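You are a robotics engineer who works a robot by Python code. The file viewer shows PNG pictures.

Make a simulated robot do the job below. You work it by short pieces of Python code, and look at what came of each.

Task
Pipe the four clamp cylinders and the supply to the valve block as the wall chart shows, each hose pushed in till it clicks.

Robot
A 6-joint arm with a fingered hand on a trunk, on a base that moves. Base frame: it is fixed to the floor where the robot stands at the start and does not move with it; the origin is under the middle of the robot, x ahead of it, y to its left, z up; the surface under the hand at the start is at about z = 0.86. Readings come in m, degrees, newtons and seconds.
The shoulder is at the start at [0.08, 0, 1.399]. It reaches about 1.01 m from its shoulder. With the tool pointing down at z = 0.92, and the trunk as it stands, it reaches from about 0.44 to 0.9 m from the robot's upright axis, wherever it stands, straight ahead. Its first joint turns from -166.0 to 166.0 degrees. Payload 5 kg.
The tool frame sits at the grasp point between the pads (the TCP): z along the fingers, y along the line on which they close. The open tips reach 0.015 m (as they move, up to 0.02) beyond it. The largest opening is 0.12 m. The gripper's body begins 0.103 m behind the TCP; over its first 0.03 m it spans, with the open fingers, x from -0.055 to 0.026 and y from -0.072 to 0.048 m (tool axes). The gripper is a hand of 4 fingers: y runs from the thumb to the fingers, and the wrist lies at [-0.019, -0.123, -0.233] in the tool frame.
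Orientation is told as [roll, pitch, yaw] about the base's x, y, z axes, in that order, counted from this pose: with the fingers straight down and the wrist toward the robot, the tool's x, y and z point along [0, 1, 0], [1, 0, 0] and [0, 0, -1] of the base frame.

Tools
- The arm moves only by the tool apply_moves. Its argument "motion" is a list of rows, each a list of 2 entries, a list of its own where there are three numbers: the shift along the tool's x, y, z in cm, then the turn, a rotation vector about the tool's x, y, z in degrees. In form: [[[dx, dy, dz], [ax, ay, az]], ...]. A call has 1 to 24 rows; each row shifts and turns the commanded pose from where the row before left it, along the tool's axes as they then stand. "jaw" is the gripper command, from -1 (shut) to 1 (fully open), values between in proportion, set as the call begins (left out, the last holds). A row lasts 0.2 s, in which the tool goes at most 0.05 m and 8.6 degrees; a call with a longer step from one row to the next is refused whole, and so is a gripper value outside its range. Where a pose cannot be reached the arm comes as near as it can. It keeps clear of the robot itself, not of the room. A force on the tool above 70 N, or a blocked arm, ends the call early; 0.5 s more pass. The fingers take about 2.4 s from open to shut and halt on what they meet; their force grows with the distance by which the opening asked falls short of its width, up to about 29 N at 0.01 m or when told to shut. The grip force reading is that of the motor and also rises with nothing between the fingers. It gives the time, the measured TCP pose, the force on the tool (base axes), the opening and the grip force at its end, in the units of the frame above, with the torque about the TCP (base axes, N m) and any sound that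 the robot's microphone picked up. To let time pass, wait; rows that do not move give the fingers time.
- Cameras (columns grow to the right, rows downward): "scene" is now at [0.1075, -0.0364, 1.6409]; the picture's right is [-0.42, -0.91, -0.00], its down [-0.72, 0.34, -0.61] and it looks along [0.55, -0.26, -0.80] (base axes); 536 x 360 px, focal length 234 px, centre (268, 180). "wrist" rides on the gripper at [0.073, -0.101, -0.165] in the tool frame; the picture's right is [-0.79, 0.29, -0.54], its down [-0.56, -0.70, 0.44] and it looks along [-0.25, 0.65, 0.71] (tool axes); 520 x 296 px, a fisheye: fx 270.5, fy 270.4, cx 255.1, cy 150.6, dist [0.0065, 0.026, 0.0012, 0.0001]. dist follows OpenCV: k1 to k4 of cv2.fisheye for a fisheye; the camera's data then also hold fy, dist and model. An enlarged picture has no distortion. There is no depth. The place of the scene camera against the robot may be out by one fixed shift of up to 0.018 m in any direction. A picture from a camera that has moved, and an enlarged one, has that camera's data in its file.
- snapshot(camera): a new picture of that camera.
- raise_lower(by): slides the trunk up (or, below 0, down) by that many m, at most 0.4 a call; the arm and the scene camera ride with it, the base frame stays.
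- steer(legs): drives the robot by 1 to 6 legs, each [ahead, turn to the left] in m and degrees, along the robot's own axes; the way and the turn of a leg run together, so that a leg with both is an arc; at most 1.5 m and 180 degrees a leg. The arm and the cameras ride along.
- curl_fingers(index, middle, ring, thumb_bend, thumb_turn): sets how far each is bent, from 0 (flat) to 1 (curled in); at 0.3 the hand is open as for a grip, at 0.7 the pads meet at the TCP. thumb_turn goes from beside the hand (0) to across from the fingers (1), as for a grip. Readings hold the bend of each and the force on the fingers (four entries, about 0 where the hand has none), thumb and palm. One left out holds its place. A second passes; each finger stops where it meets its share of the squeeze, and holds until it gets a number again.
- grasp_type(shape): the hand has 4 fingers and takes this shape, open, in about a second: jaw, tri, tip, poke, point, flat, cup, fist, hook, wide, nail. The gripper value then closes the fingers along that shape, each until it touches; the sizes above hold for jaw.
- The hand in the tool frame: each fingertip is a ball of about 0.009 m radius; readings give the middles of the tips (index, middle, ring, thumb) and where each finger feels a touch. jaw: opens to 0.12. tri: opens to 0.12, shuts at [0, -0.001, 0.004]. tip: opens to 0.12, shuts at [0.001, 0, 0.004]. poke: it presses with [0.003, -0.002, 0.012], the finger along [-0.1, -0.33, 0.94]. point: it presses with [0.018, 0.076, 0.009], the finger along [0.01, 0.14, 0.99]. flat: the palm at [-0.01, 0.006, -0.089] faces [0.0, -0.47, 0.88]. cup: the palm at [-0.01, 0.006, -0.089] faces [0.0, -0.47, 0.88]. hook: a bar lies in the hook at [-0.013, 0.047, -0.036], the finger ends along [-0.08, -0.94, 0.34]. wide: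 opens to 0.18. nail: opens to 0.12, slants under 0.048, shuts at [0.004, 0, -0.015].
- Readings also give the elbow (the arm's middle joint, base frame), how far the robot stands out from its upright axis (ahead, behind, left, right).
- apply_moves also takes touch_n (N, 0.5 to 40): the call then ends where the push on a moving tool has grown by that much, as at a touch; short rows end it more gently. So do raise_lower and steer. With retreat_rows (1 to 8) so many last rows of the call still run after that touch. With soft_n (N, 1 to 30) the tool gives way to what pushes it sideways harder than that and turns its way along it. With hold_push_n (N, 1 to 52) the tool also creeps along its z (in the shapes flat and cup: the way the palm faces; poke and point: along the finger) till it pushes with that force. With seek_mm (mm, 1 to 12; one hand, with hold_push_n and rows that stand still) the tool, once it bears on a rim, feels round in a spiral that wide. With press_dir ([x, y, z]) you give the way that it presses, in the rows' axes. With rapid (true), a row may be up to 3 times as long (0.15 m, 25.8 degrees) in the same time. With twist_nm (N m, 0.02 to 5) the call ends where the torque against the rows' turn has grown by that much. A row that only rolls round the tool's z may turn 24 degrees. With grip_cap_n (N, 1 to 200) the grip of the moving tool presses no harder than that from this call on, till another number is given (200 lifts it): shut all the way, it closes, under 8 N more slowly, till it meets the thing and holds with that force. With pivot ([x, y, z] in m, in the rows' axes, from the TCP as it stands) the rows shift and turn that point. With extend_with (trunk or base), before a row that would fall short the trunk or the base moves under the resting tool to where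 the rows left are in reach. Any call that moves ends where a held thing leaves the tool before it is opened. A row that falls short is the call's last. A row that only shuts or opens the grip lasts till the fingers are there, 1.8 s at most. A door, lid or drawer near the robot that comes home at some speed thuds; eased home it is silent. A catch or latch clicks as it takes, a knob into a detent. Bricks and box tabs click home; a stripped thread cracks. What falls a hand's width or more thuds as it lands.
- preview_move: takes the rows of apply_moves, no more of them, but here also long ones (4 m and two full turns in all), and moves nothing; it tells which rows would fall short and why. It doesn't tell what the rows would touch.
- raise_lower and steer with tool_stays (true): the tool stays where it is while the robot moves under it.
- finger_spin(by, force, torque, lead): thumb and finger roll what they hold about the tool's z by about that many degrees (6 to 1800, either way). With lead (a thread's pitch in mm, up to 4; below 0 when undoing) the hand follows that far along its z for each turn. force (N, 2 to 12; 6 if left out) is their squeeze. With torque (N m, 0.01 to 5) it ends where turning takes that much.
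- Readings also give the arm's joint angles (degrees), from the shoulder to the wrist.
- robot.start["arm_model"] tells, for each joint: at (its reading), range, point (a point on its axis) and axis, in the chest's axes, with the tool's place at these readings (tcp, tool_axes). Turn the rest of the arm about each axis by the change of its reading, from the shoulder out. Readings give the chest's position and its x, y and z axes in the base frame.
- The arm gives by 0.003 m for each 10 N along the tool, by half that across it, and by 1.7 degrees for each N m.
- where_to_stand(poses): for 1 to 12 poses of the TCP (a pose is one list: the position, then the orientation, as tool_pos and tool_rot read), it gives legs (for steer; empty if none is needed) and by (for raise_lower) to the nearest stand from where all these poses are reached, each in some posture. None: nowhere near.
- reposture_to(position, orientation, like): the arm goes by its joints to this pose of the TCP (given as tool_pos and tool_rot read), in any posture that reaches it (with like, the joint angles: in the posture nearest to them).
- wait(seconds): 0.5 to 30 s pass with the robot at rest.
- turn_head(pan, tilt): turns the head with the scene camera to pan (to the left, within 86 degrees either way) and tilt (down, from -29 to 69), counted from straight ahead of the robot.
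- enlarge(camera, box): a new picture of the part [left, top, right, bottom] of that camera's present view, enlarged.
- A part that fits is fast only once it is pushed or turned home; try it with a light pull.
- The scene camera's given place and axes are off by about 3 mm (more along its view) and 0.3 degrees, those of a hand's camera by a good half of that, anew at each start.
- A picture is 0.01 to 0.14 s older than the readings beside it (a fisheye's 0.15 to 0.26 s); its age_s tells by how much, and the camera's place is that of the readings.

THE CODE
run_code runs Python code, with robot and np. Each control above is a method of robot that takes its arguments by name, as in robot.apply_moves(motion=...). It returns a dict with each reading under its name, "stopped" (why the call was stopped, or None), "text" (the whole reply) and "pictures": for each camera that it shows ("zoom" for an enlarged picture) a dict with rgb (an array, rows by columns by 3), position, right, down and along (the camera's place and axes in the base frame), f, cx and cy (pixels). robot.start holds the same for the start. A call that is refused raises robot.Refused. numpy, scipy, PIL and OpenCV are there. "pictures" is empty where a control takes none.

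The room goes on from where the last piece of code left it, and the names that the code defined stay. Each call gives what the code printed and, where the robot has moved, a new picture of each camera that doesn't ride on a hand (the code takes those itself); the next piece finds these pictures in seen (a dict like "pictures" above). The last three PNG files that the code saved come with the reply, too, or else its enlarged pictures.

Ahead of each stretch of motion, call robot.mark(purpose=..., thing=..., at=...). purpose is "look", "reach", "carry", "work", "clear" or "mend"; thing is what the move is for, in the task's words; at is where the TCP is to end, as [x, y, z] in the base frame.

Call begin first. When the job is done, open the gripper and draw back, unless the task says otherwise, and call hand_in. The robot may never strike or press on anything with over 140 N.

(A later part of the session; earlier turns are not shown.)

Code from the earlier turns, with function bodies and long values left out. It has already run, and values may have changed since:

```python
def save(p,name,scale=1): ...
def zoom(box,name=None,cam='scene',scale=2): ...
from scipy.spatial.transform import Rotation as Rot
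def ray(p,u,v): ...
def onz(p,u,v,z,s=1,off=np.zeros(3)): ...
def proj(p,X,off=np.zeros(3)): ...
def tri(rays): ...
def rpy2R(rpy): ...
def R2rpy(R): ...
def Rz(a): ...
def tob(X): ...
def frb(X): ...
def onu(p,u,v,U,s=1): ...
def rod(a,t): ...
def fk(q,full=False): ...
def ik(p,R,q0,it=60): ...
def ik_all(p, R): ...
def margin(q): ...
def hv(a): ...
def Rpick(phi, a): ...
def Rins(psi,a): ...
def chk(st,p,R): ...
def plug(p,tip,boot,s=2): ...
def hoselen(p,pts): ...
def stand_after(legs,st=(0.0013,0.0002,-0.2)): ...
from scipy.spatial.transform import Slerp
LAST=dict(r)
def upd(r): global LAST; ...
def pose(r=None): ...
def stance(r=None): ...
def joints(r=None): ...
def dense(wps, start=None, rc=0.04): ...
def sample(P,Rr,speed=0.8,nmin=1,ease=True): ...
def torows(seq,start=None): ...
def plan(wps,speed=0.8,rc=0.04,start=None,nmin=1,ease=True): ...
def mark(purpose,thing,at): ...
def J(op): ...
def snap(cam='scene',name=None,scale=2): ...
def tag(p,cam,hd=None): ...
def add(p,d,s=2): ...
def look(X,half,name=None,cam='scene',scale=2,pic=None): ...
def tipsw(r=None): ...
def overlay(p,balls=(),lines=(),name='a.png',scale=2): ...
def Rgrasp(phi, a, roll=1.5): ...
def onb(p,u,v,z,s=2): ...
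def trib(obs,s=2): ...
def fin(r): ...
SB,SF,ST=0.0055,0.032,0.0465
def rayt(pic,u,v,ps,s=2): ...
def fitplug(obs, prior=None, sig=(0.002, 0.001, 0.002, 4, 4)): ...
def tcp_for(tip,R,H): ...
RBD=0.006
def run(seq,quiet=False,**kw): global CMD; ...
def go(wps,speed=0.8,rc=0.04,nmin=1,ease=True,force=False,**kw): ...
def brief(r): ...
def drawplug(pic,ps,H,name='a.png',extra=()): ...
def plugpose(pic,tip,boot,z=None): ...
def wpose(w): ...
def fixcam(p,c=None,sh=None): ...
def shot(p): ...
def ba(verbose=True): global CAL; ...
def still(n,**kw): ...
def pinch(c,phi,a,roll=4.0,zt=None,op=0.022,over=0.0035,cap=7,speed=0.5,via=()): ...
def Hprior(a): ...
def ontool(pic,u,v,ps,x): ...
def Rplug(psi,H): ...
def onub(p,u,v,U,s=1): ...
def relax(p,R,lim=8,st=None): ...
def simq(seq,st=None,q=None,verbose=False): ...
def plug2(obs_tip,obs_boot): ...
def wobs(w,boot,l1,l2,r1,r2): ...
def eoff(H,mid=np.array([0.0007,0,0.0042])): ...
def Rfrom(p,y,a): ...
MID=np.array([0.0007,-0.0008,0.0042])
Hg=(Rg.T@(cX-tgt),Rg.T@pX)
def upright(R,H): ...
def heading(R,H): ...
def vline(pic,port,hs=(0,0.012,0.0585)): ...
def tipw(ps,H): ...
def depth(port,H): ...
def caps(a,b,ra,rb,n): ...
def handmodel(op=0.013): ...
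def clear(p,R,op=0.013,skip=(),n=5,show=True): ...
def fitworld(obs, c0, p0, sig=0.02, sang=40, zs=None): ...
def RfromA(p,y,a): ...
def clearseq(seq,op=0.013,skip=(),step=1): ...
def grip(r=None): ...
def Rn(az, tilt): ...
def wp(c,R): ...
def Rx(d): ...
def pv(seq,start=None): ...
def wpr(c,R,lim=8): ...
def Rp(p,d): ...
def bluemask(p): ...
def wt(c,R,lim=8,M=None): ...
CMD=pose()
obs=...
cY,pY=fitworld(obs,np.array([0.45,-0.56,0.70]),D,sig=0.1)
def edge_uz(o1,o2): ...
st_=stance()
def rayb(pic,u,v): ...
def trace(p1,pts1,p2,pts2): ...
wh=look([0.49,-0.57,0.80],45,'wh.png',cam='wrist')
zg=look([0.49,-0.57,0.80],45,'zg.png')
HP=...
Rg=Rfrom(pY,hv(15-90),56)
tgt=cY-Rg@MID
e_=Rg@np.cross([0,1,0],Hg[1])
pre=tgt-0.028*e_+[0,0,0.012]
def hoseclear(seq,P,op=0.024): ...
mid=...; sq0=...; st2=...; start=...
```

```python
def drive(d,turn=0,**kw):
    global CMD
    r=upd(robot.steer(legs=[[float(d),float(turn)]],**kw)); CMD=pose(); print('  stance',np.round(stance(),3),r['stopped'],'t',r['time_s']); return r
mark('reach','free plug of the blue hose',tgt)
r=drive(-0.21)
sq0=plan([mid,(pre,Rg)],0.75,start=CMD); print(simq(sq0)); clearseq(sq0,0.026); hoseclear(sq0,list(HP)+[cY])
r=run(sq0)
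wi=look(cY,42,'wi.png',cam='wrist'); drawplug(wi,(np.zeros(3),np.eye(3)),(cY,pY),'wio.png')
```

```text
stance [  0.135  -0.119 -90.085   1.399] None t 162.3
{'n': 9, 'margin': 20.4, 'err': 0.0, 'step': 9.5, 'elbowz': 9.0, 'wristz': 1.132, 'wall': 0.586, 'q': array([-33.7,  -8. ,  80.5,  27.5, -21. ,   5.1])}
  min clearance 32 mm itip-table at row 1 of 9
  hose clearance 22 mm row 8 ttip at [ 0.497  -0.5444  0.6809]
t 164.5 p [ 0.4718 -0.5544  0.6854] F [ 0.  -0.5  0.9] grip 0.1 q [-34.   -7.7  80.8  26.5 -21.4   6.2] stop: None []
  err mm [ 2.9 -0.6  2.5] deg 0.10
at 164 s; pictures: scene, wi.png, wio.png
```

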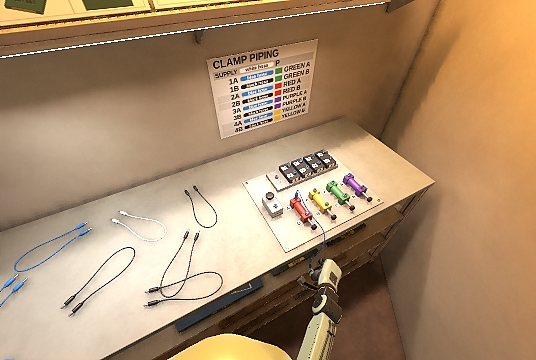

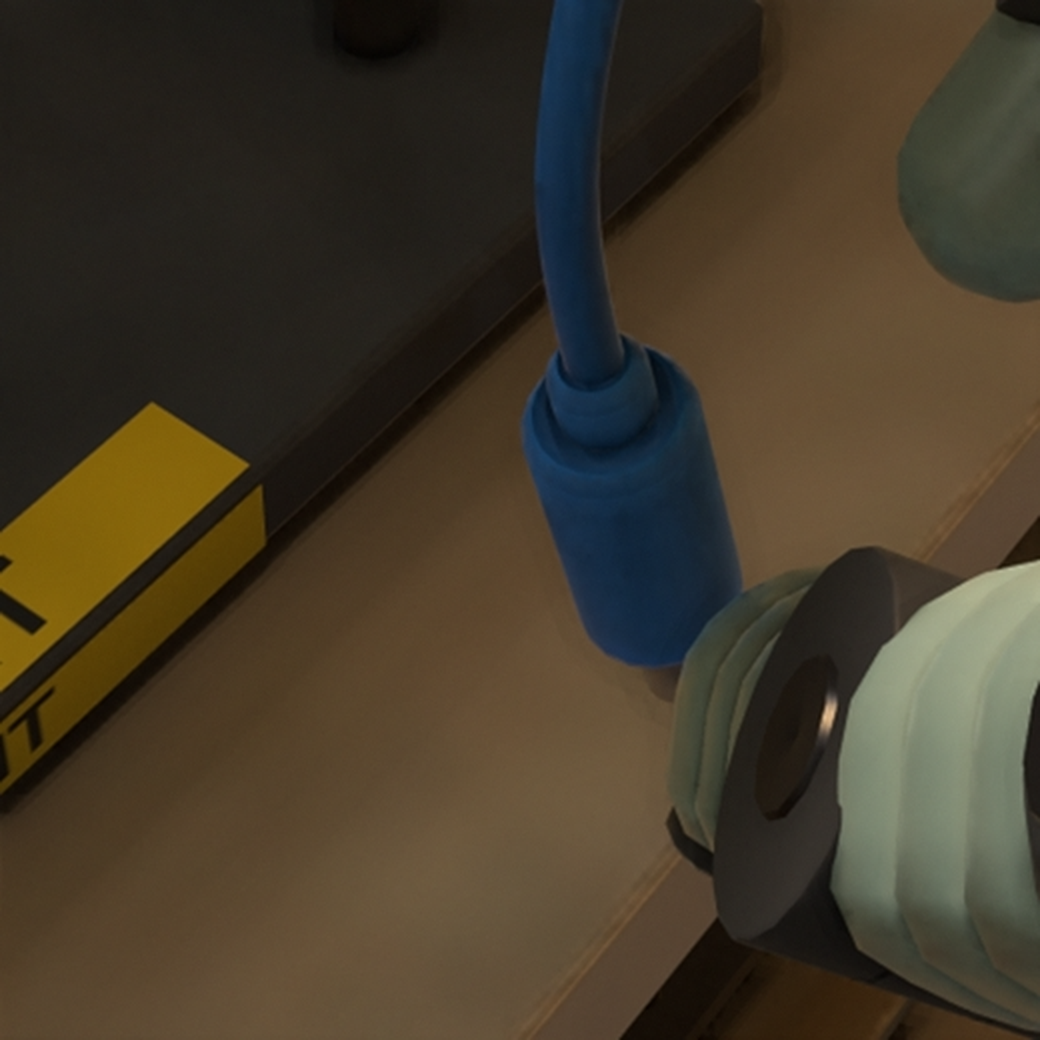

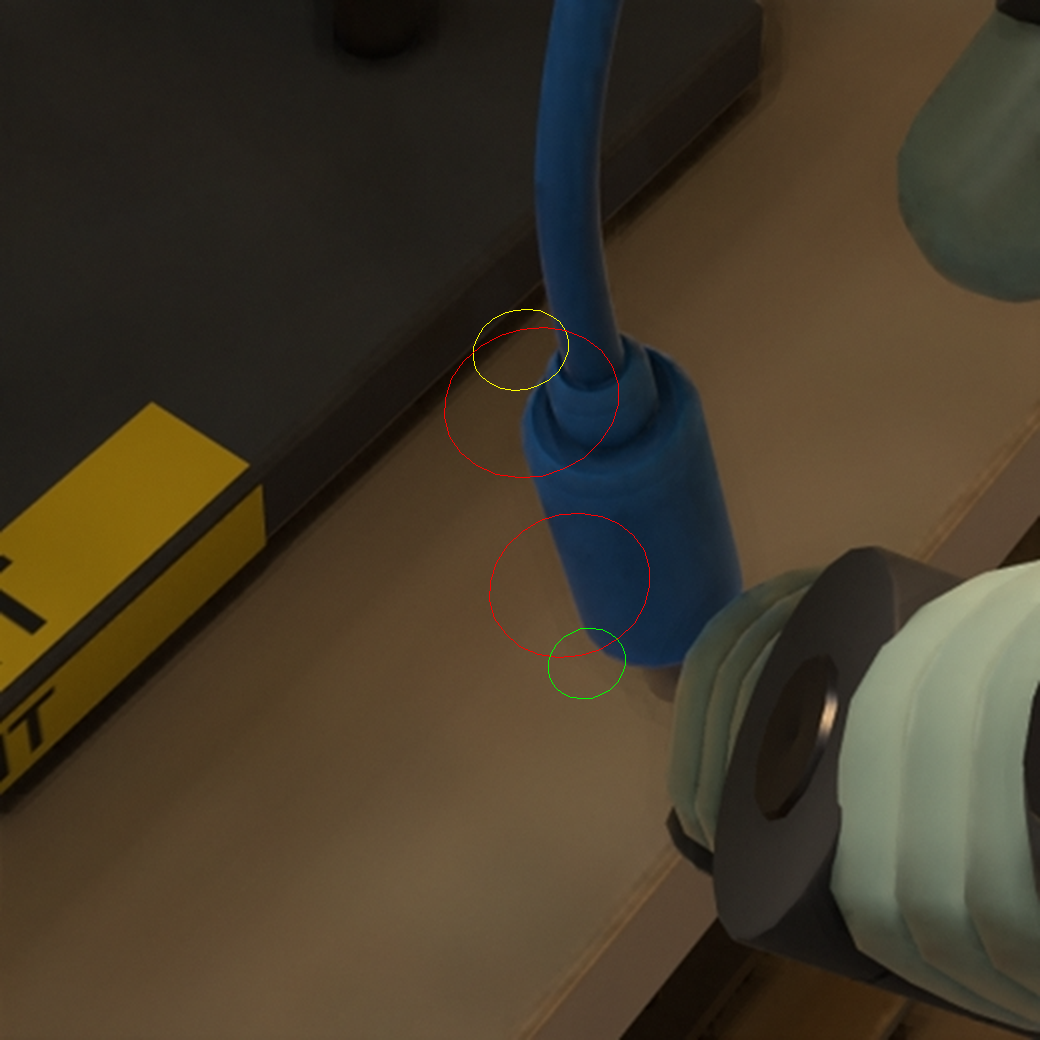

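```python
zi=look(cY,16,'zi.png'); drawplug(zi,(np.zeros(3),np.eye(3)),(cY,pY),'zio.png')
obsw=[(wi,'pt',598,368,0.0),(wi,'pt',661,592,SF),(wi,'sil',524,440,RBD),(wi,'sil',583,632,RBD),(wi,'sil',701,402,RBD),(wi,'sil',742,585,RBD)]
c2,p2=fitworld(obs+obsw,cY,pY,sig=0.1)
c3,p3=fitworld(obsw,cY,pY,sig=0.1)
```

```text
C [ 0.4962 -0.5462  0.6678] p [-0.0367 -0.1956 -0.98  ] az -100.6 el -78.5 sd mm [0.6 0.5 1.4] deg [0.3 0.3] maxres 4.4
C [ 0.4911 -0.5455  0.6709] p [-0.0326 -0.2198 -0.975 ] az -98.4 el -77.2 sd mm [1.5 2.  3. ] deg [0.6 0.7] maxres 0.4
at 164 s; pictures: zi.png, zio.png
```

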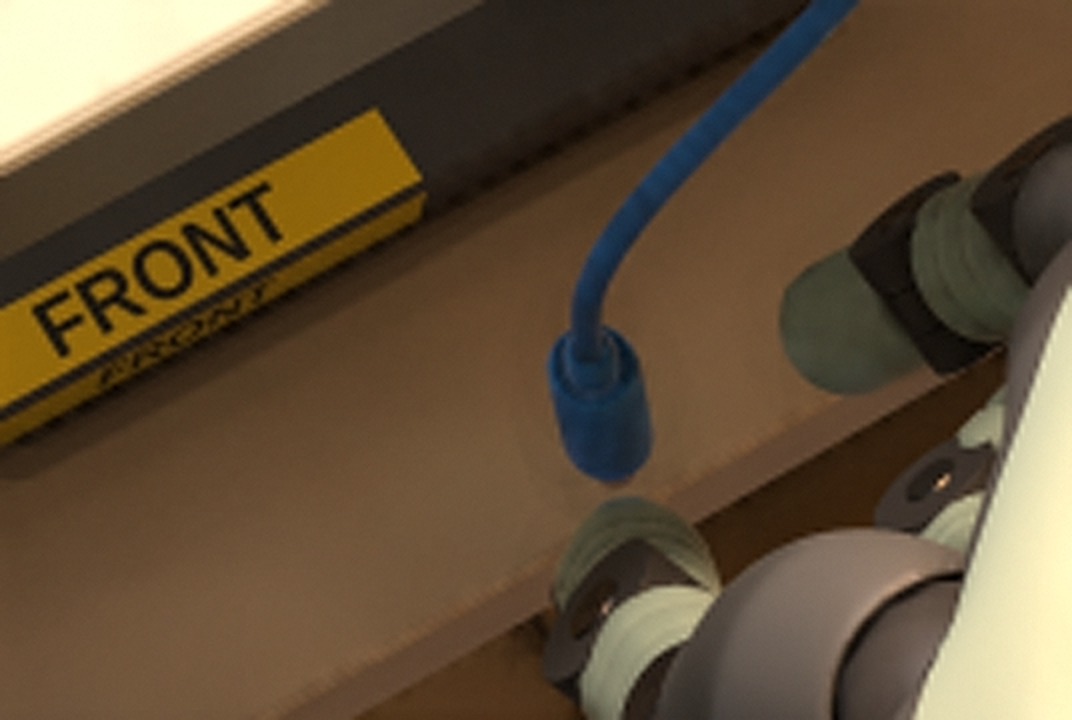

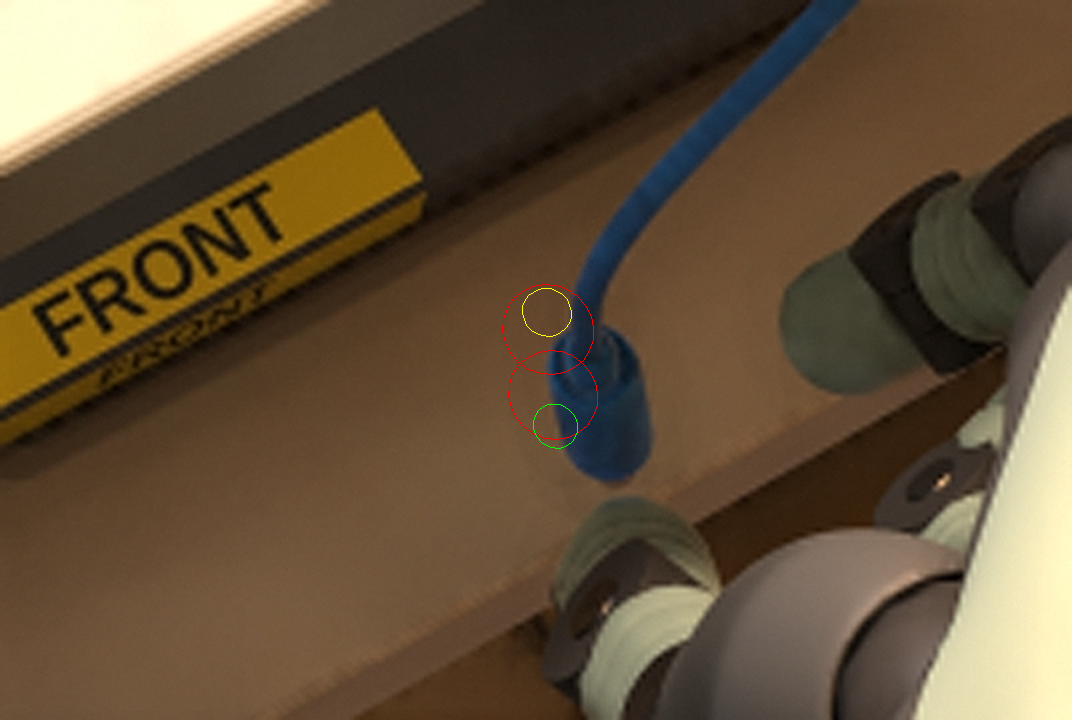

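```python
obsz=[(zi,'pt',591,352,0.0),(zi,'pt',607,437,SF),(zi,'sil',549,380,RBD),(zi,'sil',562,445,RBD),(zi,'sil',640,362,RBD),(zi,'sil',652,430,RBD)]
c2,p2=fitworld(obsw+obsz,cY,pY,sig=0.1)
wj=look(cY,42,'wj.png',cam='wrist'); drawplug(wj,(np.zeros(3),np.eye(3)),(c2,p2),'wjo.png')
print(wpose(wi)[0],wpose(wj)[0],pose()[0],CMD[0])
```

```text
C [ 0.4907 -0.5465  0.6698] p [-0.0392 -0.2132 -0.9762] az -100.4 el -77.5 sd mm [1.  1.3 2.5] deg [0.4 0.5] maxres 1.0
[ 0.471  -0.5555  0.6847] [ 0.471  -0.5555  0.6847] [ 0.4718 -0.5544  0.6854] [ 0.4689 -0.5538  0.6829]
at 164 s; pictures: wj.png, wjo.png
```

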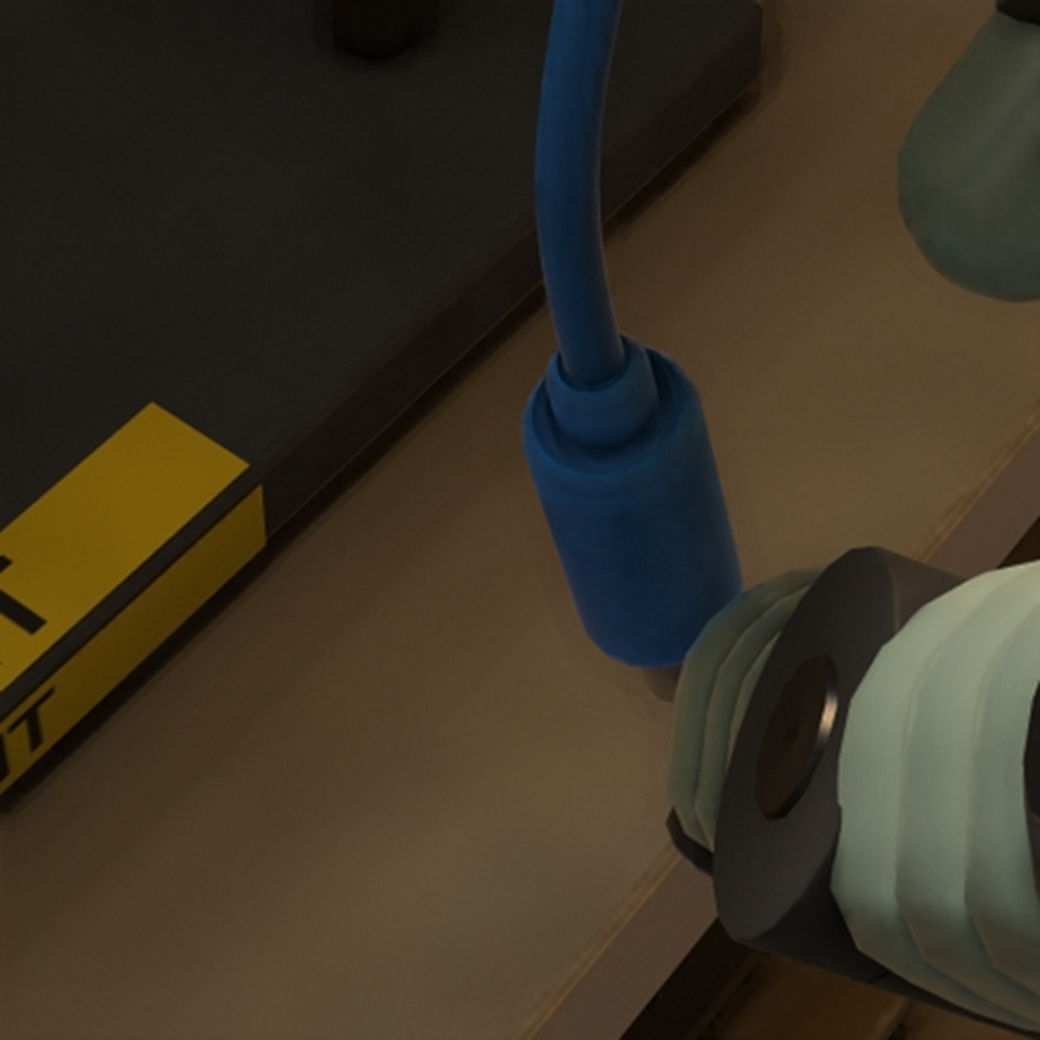

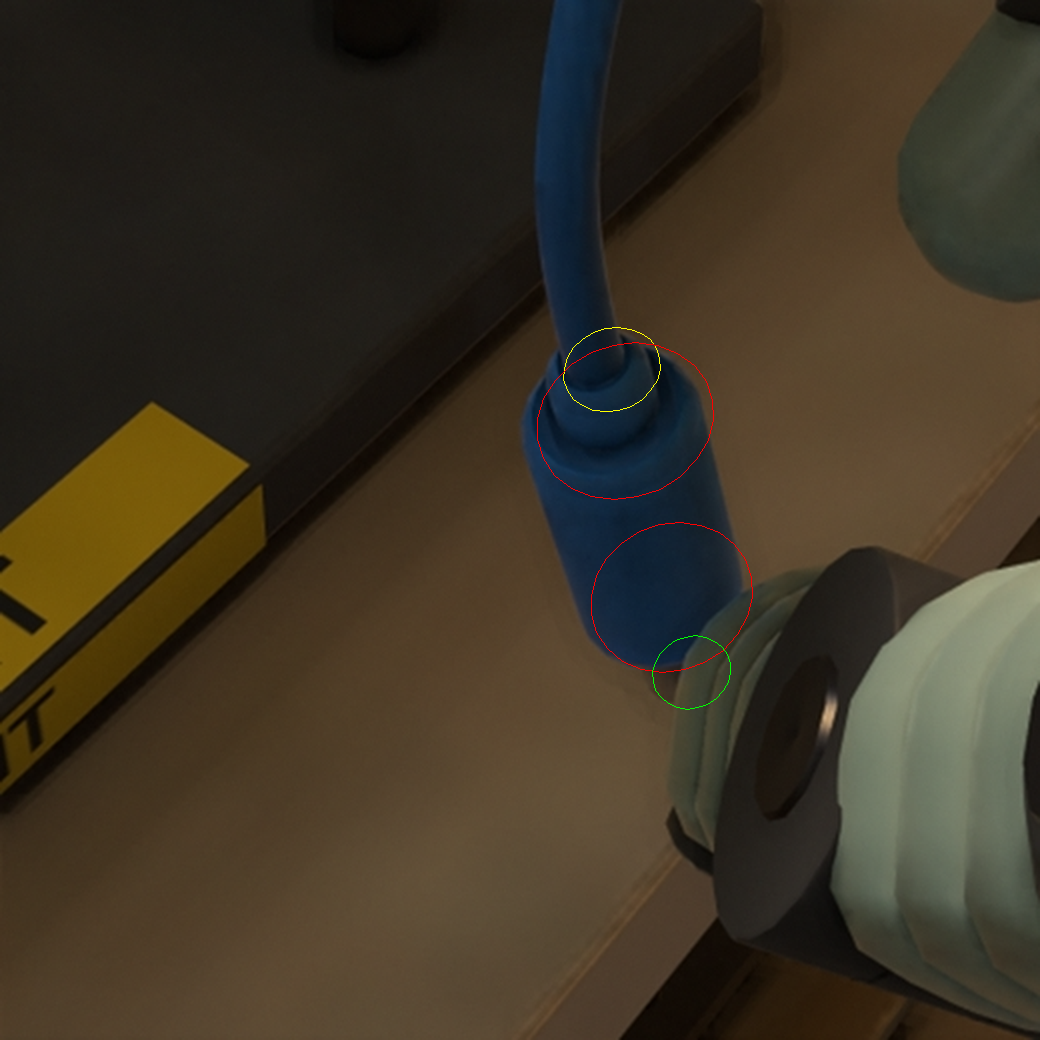

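```python
def moveto_rel(c,Rnew,w,M=None):
    # commanded pose that brings MID to the seen point c (seen in wrist picture w)
    M=MID if M is None else M
    P_,R_=wpose(w); dR=Rnew@R_.T
    return (CMD[0]+(c-Rnew@M-P_),dR@CMD[1])
cg=(c2+c3)/2; Rg=Rfrom(p2,hv(15-90),56)
g=moveto_rel(cg,Rg,wj); clear(*g,0.024)
r=go([g],speed=0.25,quiet=True); grip(r)
wk=tag(zoom([205,160,305,260],'wk.png',cam='wrist'),'wrist'); Hg=(MID.copy(),np.array([-np.cos(np.radians(56)),0,np.sin(np.radians(56))]))
drawplug(wk,wpose(wk),Hg,'wko.png')
zk=look(cg,16,'zk.png')
```

```text
clear: ['cam-table 41', 'palm-table 53', 'index-table 58', 'ttip-rack 64', 'cam-plate 66']
  t 165.2 open 25.7 ff 0.1 0.0 grip 0.1 | tip [ 0.6 21.3  4.3] | tip [  0.1 -23.    3.9]  []
at 165 s; pictures: scene, wk.png, wko.png, zk.png
```

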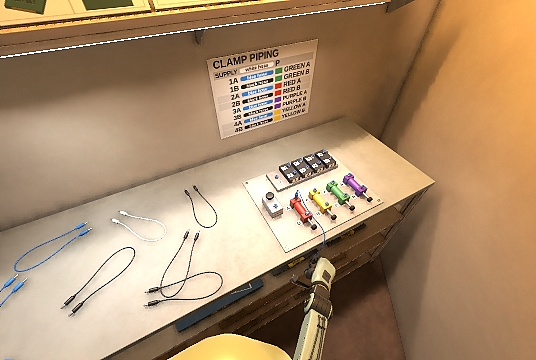

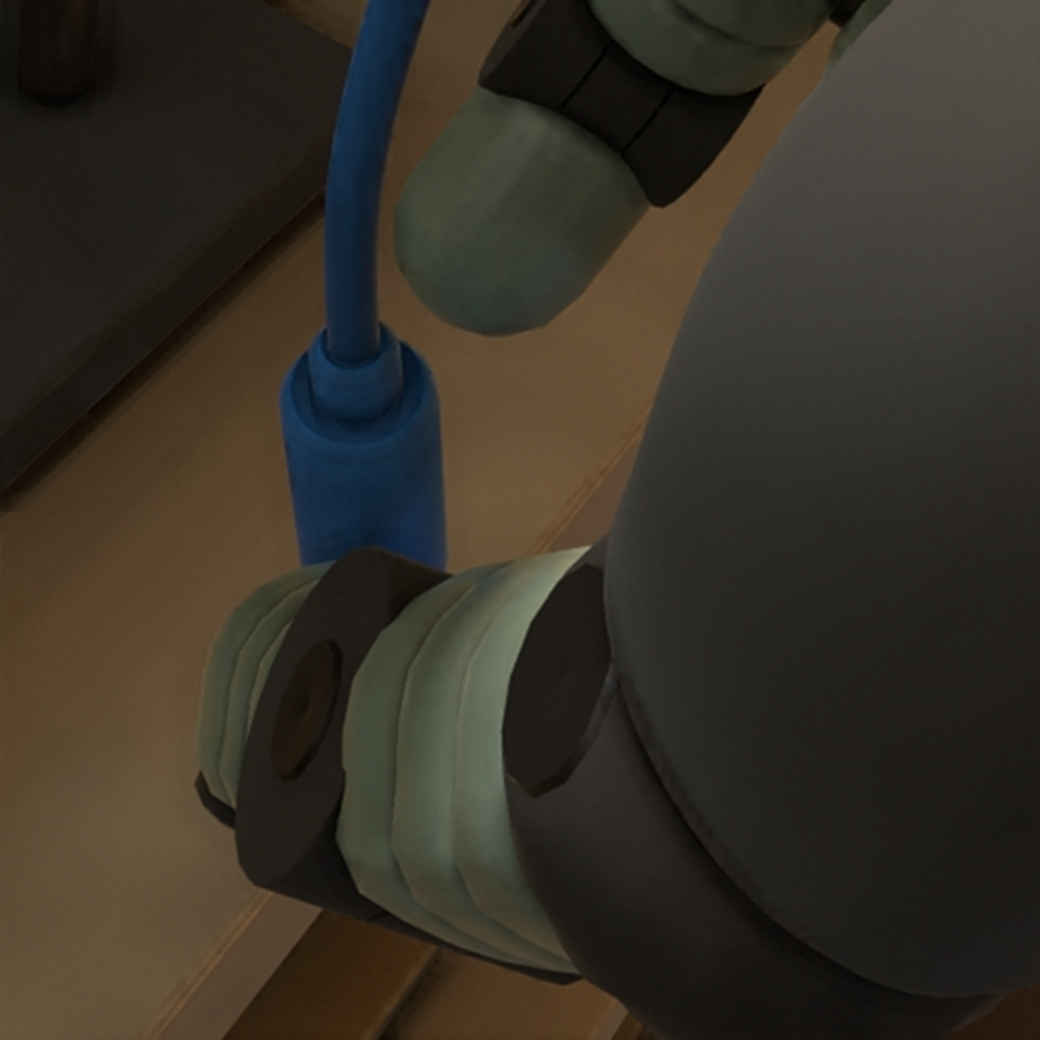

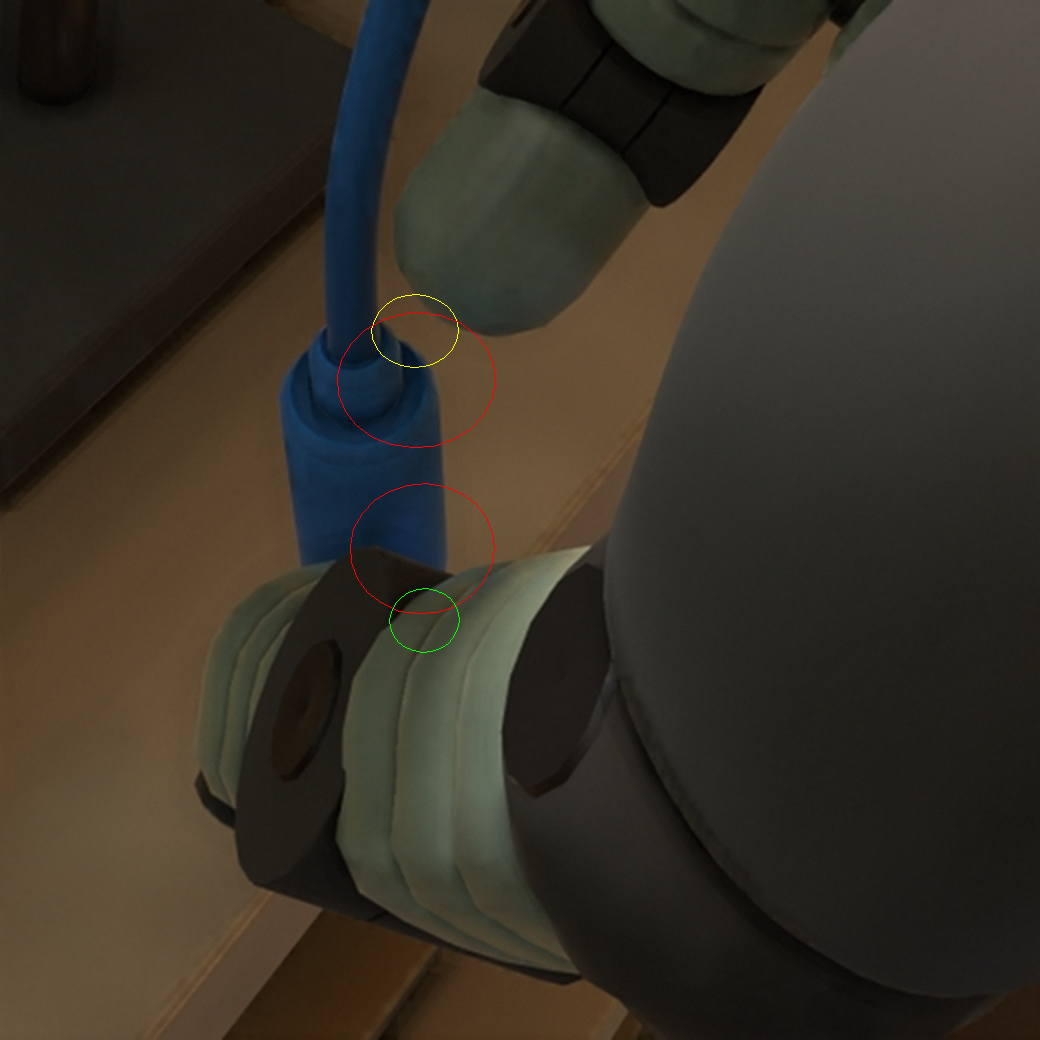

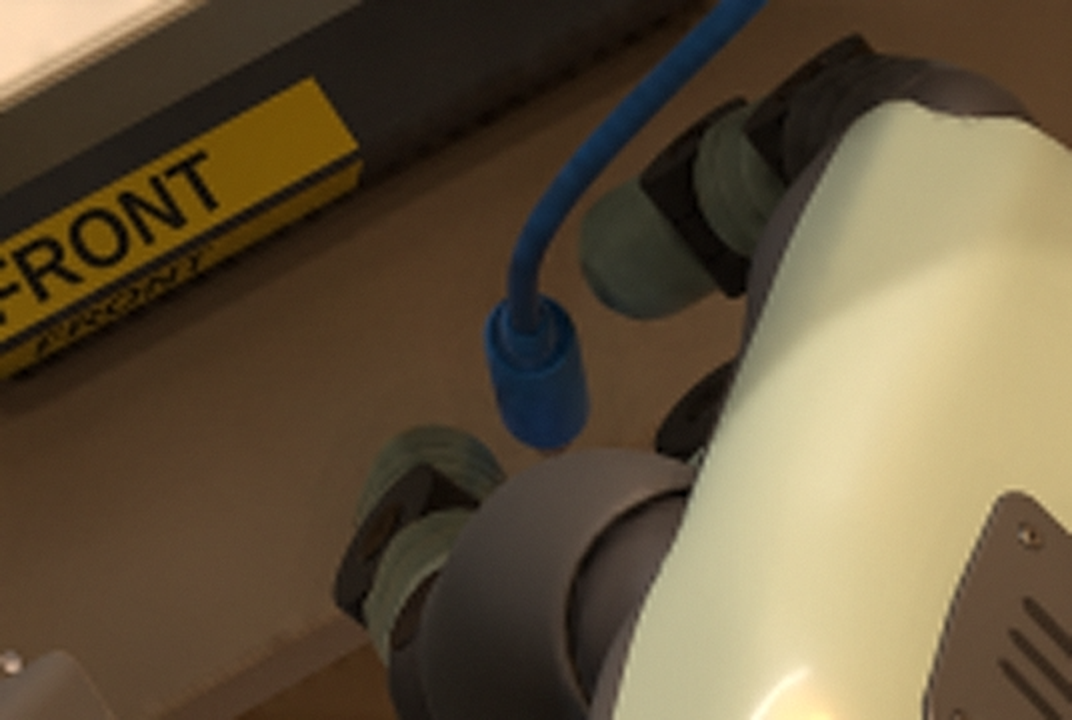

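```python
print({k:v for k,v in wk.items() if k not in('rgb',)})
wk2=tag(zoom([205,160,305,260],'wk.png',cam='wrist'),'wrist'); print(np.abs(wk2['rgb'].astype(int)-wk['rgb']).mean())
drawplug(wk2,wpose(wk2),Hg,'wko.png',extra=[(wpose(wk2)[0]+wpose(wk2)[1]@np.array(LAST['fingertips'][i]),0.009,'cyan') for i in (0,3)])
ob=[(wk2,'pt',355,353,0.0),(wk2,'sil',280,402,RBD),(wk2,'sil',300,560,RBD),(wk2,'sil',440,400,RBD),(wk2,'sil',446,560,RBD)]
c4,p4=fitworld(ob+obsw,c2,p2,sig=0.1); P_,R_=wpose(wk2); print(R_.T@(c4-P_),R_.T@p4)
obz=[(zk,'pt',527,322,0.0),(zk,'pt',545,405,SF),(zk,'sil',486,350,RBD),(zk,'sil',500,415,RBD),(zk,'sil',576,330,RBD),(zk,'sil',589,400,RBD)]
c5,p5=fitworld(ob+obsw+obz+obsz,c2,p2,sig=0.1); print(R_.T@(c5-P_),R_.T@p5)
drawplug(zk,wpose(wk2),Hg,'zko.png',extra=[(wpose(wk2)[0]+wpose(wk2)[1]@np.array(LAST['fingertips'][i]),0.009,'cyan') for i in (0,3)])
```

```text
{'position': array([ 0.2401, -0.5587,  0.8312]), 'right': array([-0.9761, -0.1493,  0.1577]), 'down': array([-0.216 ,  0.5889, -0.7788]), 'along': array([ 0.0234, -0.7942, -0.6072]), 'f': 1307.6, 'cx': 260.4, 'cy': -45.9, 'age_s': 0.185, 'cam': 'wrist', 'hd': np.float64(-112.8419917476365)}
4.84339990138067
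C [ 0.4931 -0.5456  0.668 ] p [-0.044  -0.217  -0.9752] az -101.5 el -77.2 sd mm [1.  1.4 2. ] deg [0.5 0.5] maxres 1.7
[ 0.0015 -0.001   0.0077] [-0.5633  0.0036  0.8263]
C [ 0.4922 -0.5474  0.6665] p [-0.0501 -0.21   -0.9764] az -103.4 el -77.5 sd mm [0.7 0.9 1.6] deg [0.4 0.4] maxres 2.9
[-0.0005  0.0001  0.0087] [-0.5665 -0.0048  0.8241]
at 165 s; pictures: wk.png, wko.png, zko.png
```

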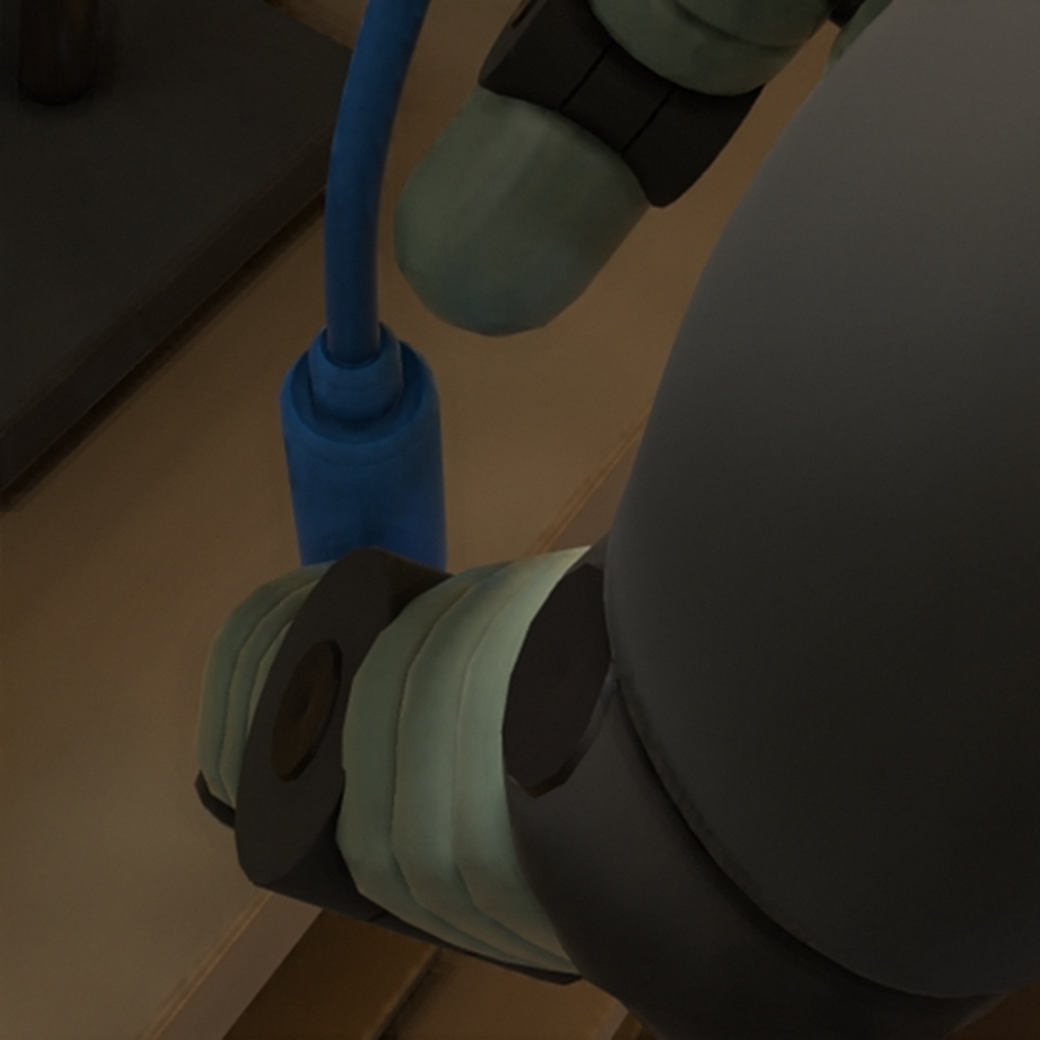

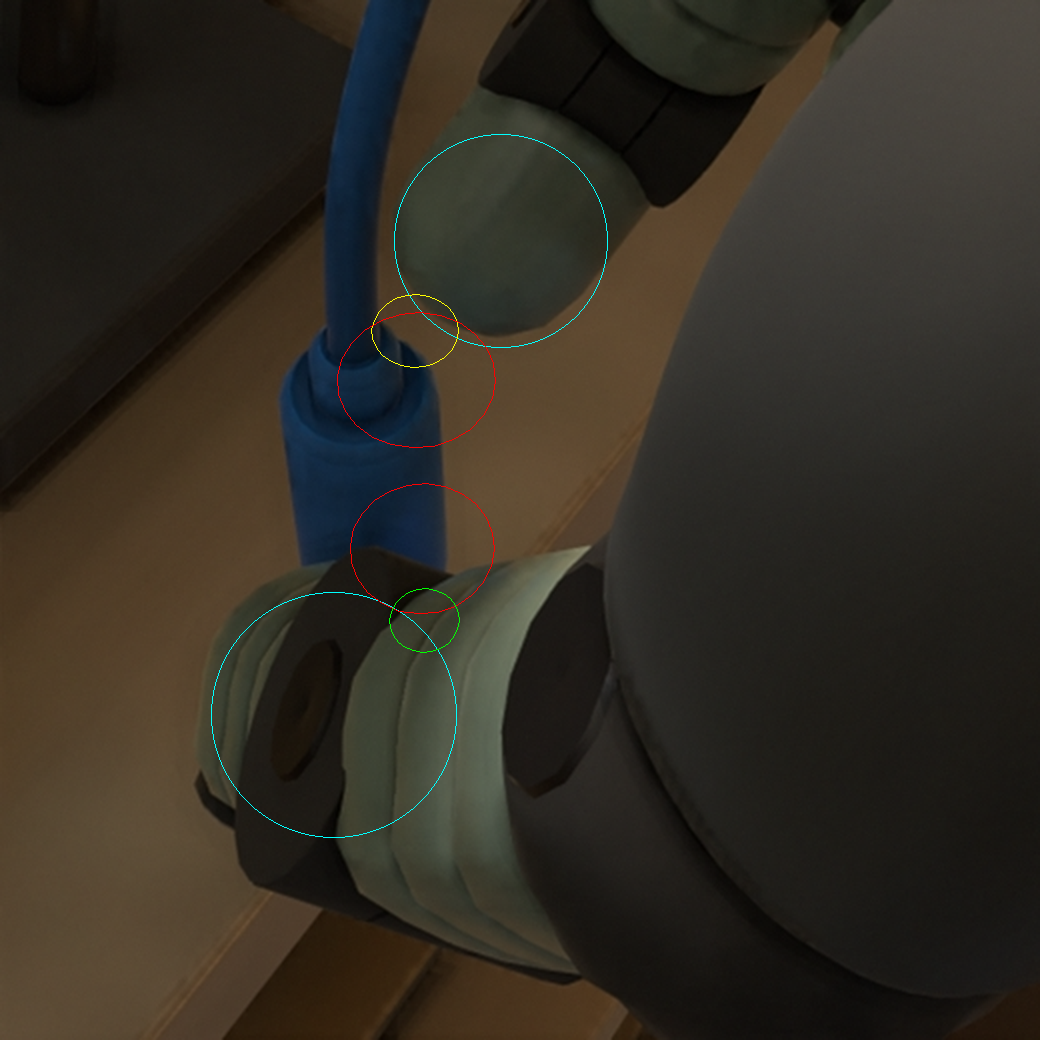

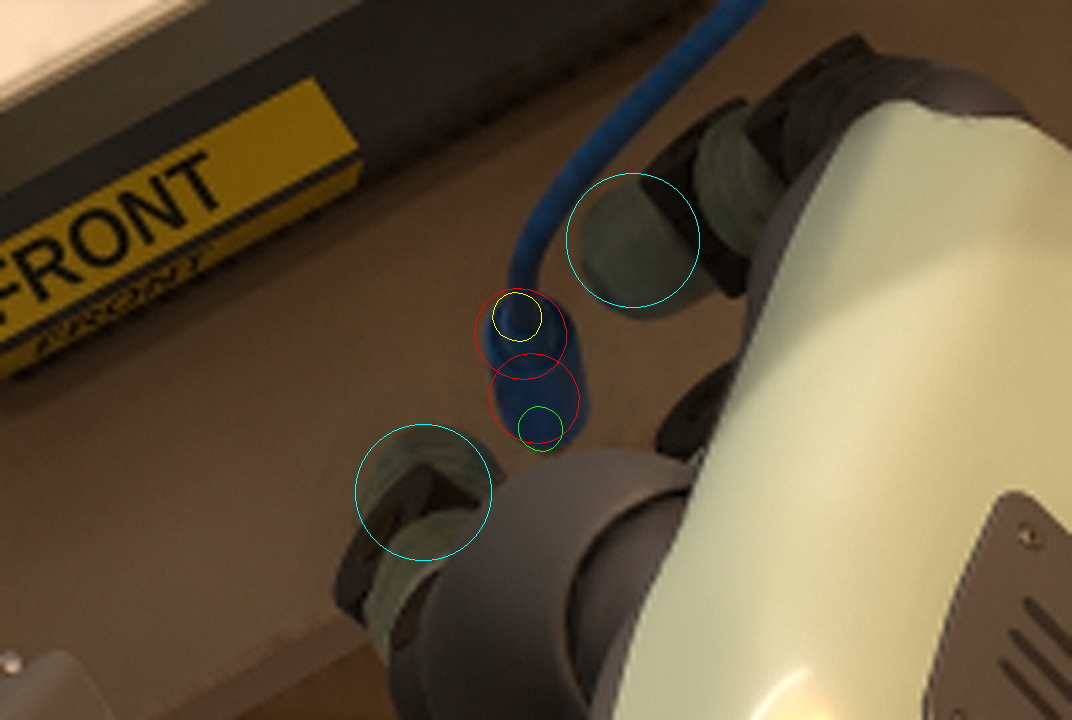

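```python
r=still(1); print(r['time_s'])
wk=tag(zoom([205,160,305,260],'wk.png',cam='wrist'),'wrist')
def balls(w): 
    P_,R_=wpose(w); return [(P_+R_@np.array(LAST['fingertips'][i]),0.009,'cyan') for i in (0,3)]
drawplug(wk,wpose(wk),Hg,'wko.png',extra=balls(wk))
zk=look(cg,16,'zk.png'); drawplug(zk,wpose(wk),Hg,'zko.png',extra=balls(wk)); print(wk['age_s'],zk['age_s'],wpose(wk)[0],pose()[0])
```

```text
165.7
0.203 0.033 [ 0.4886 -0.5463  0.6743] [ 0.488  -0.5463  0.6738]
at 166 s; pictures: scene, wko.png, zk.png, zko.png
```

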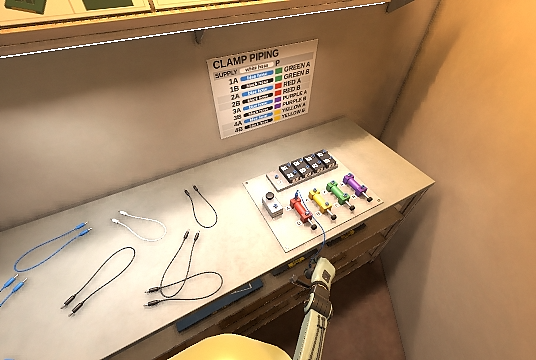

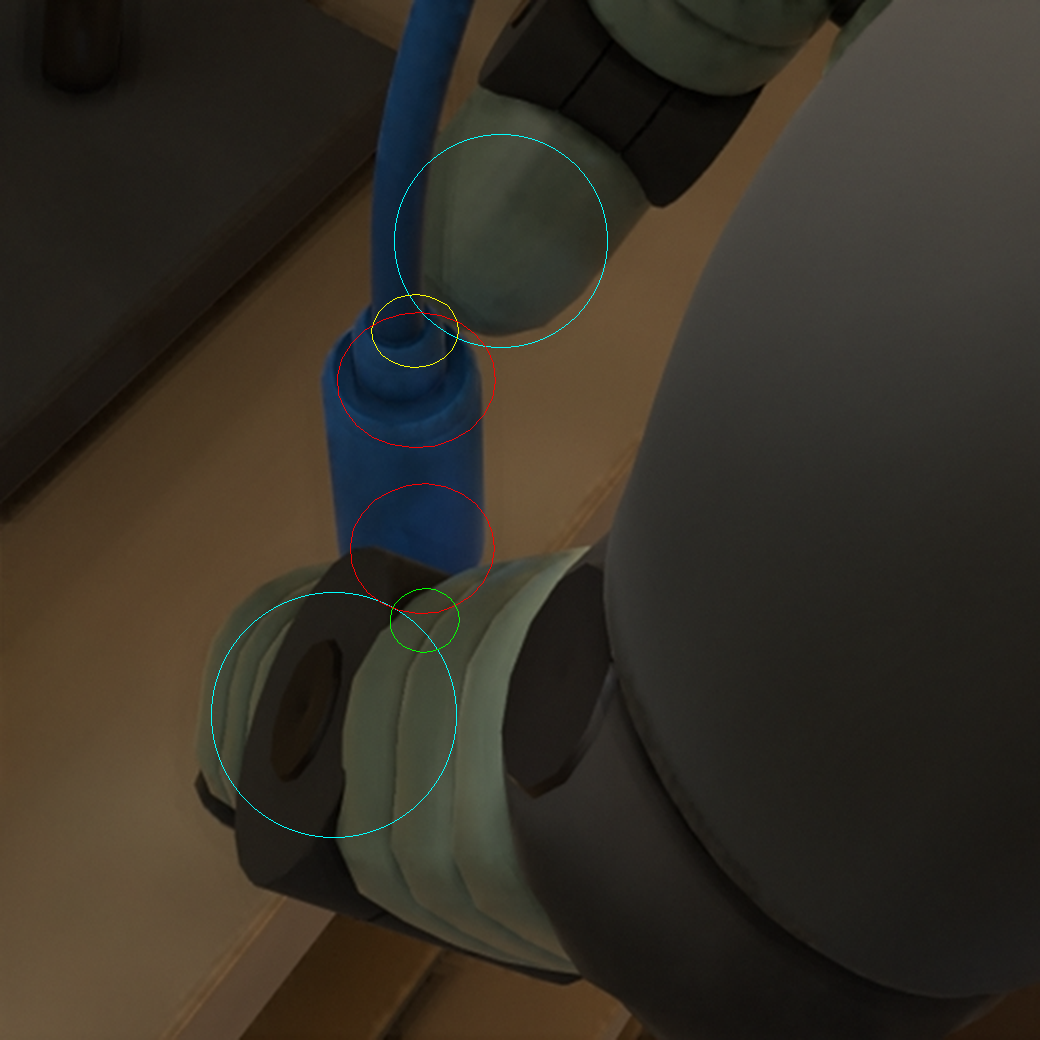

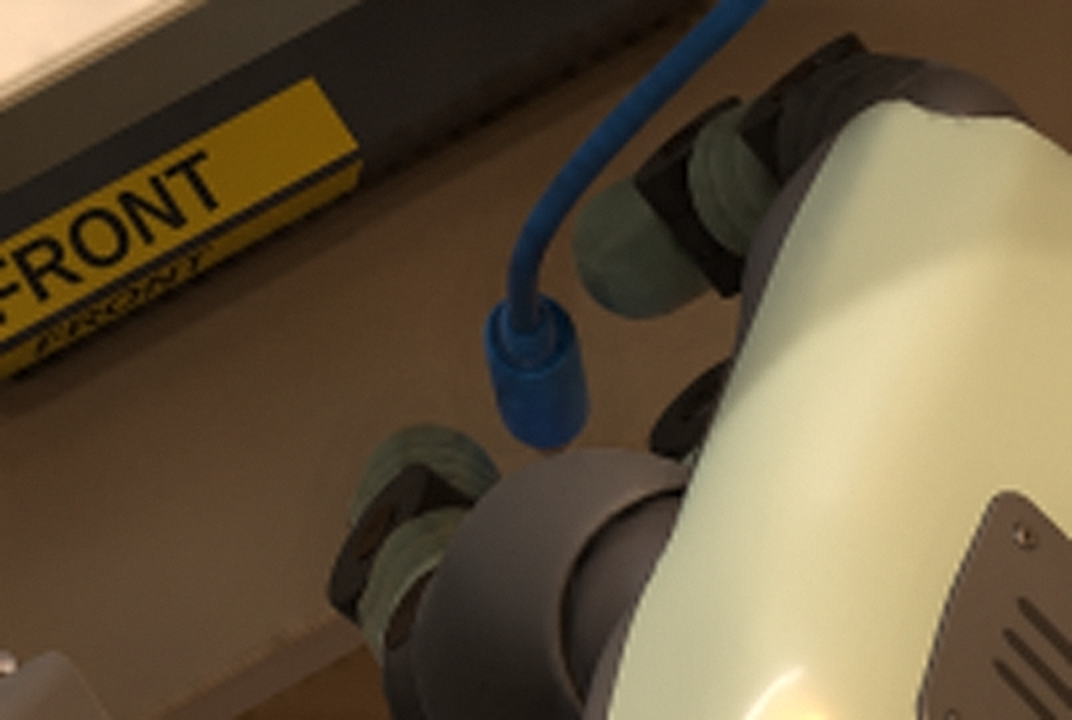

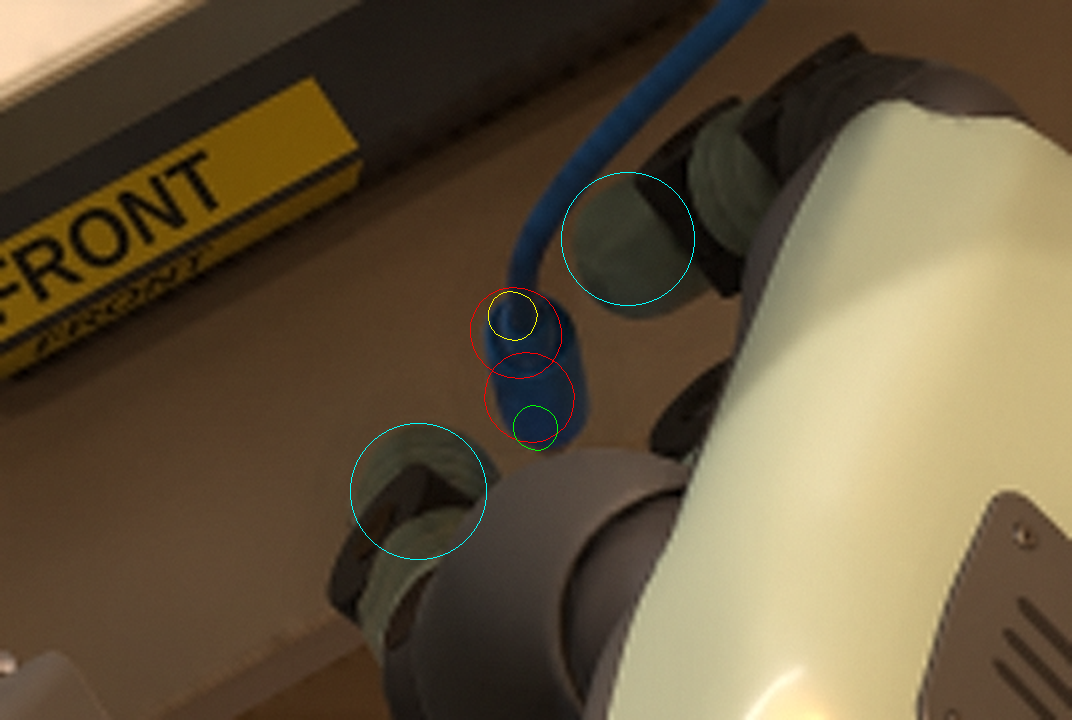

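```python
r=still(4,jaw=-1,grip_cap_n=12); grip(r)
if r['gripper_force']<6: r=still(2); grip(r)
wk=tag(zoom([205,160,305,260],'wk.png',cam='wrist'),'wrist'); drawplug(wk,wpose(wk),Hg,'wko.png',extra=balls(wk))
```

```text
t 167.8 open 6.0 ff 10.7 10.6 grip 12.2 | tip [ 3.7 12.7  4.7] d [ 0.7 -6.8  1.3] | tip [ -0.8 -12.7   2.6] d [4.1 5.7 2.3]  []
at 168 s; pictures: scene, wk.png, wko.png
```

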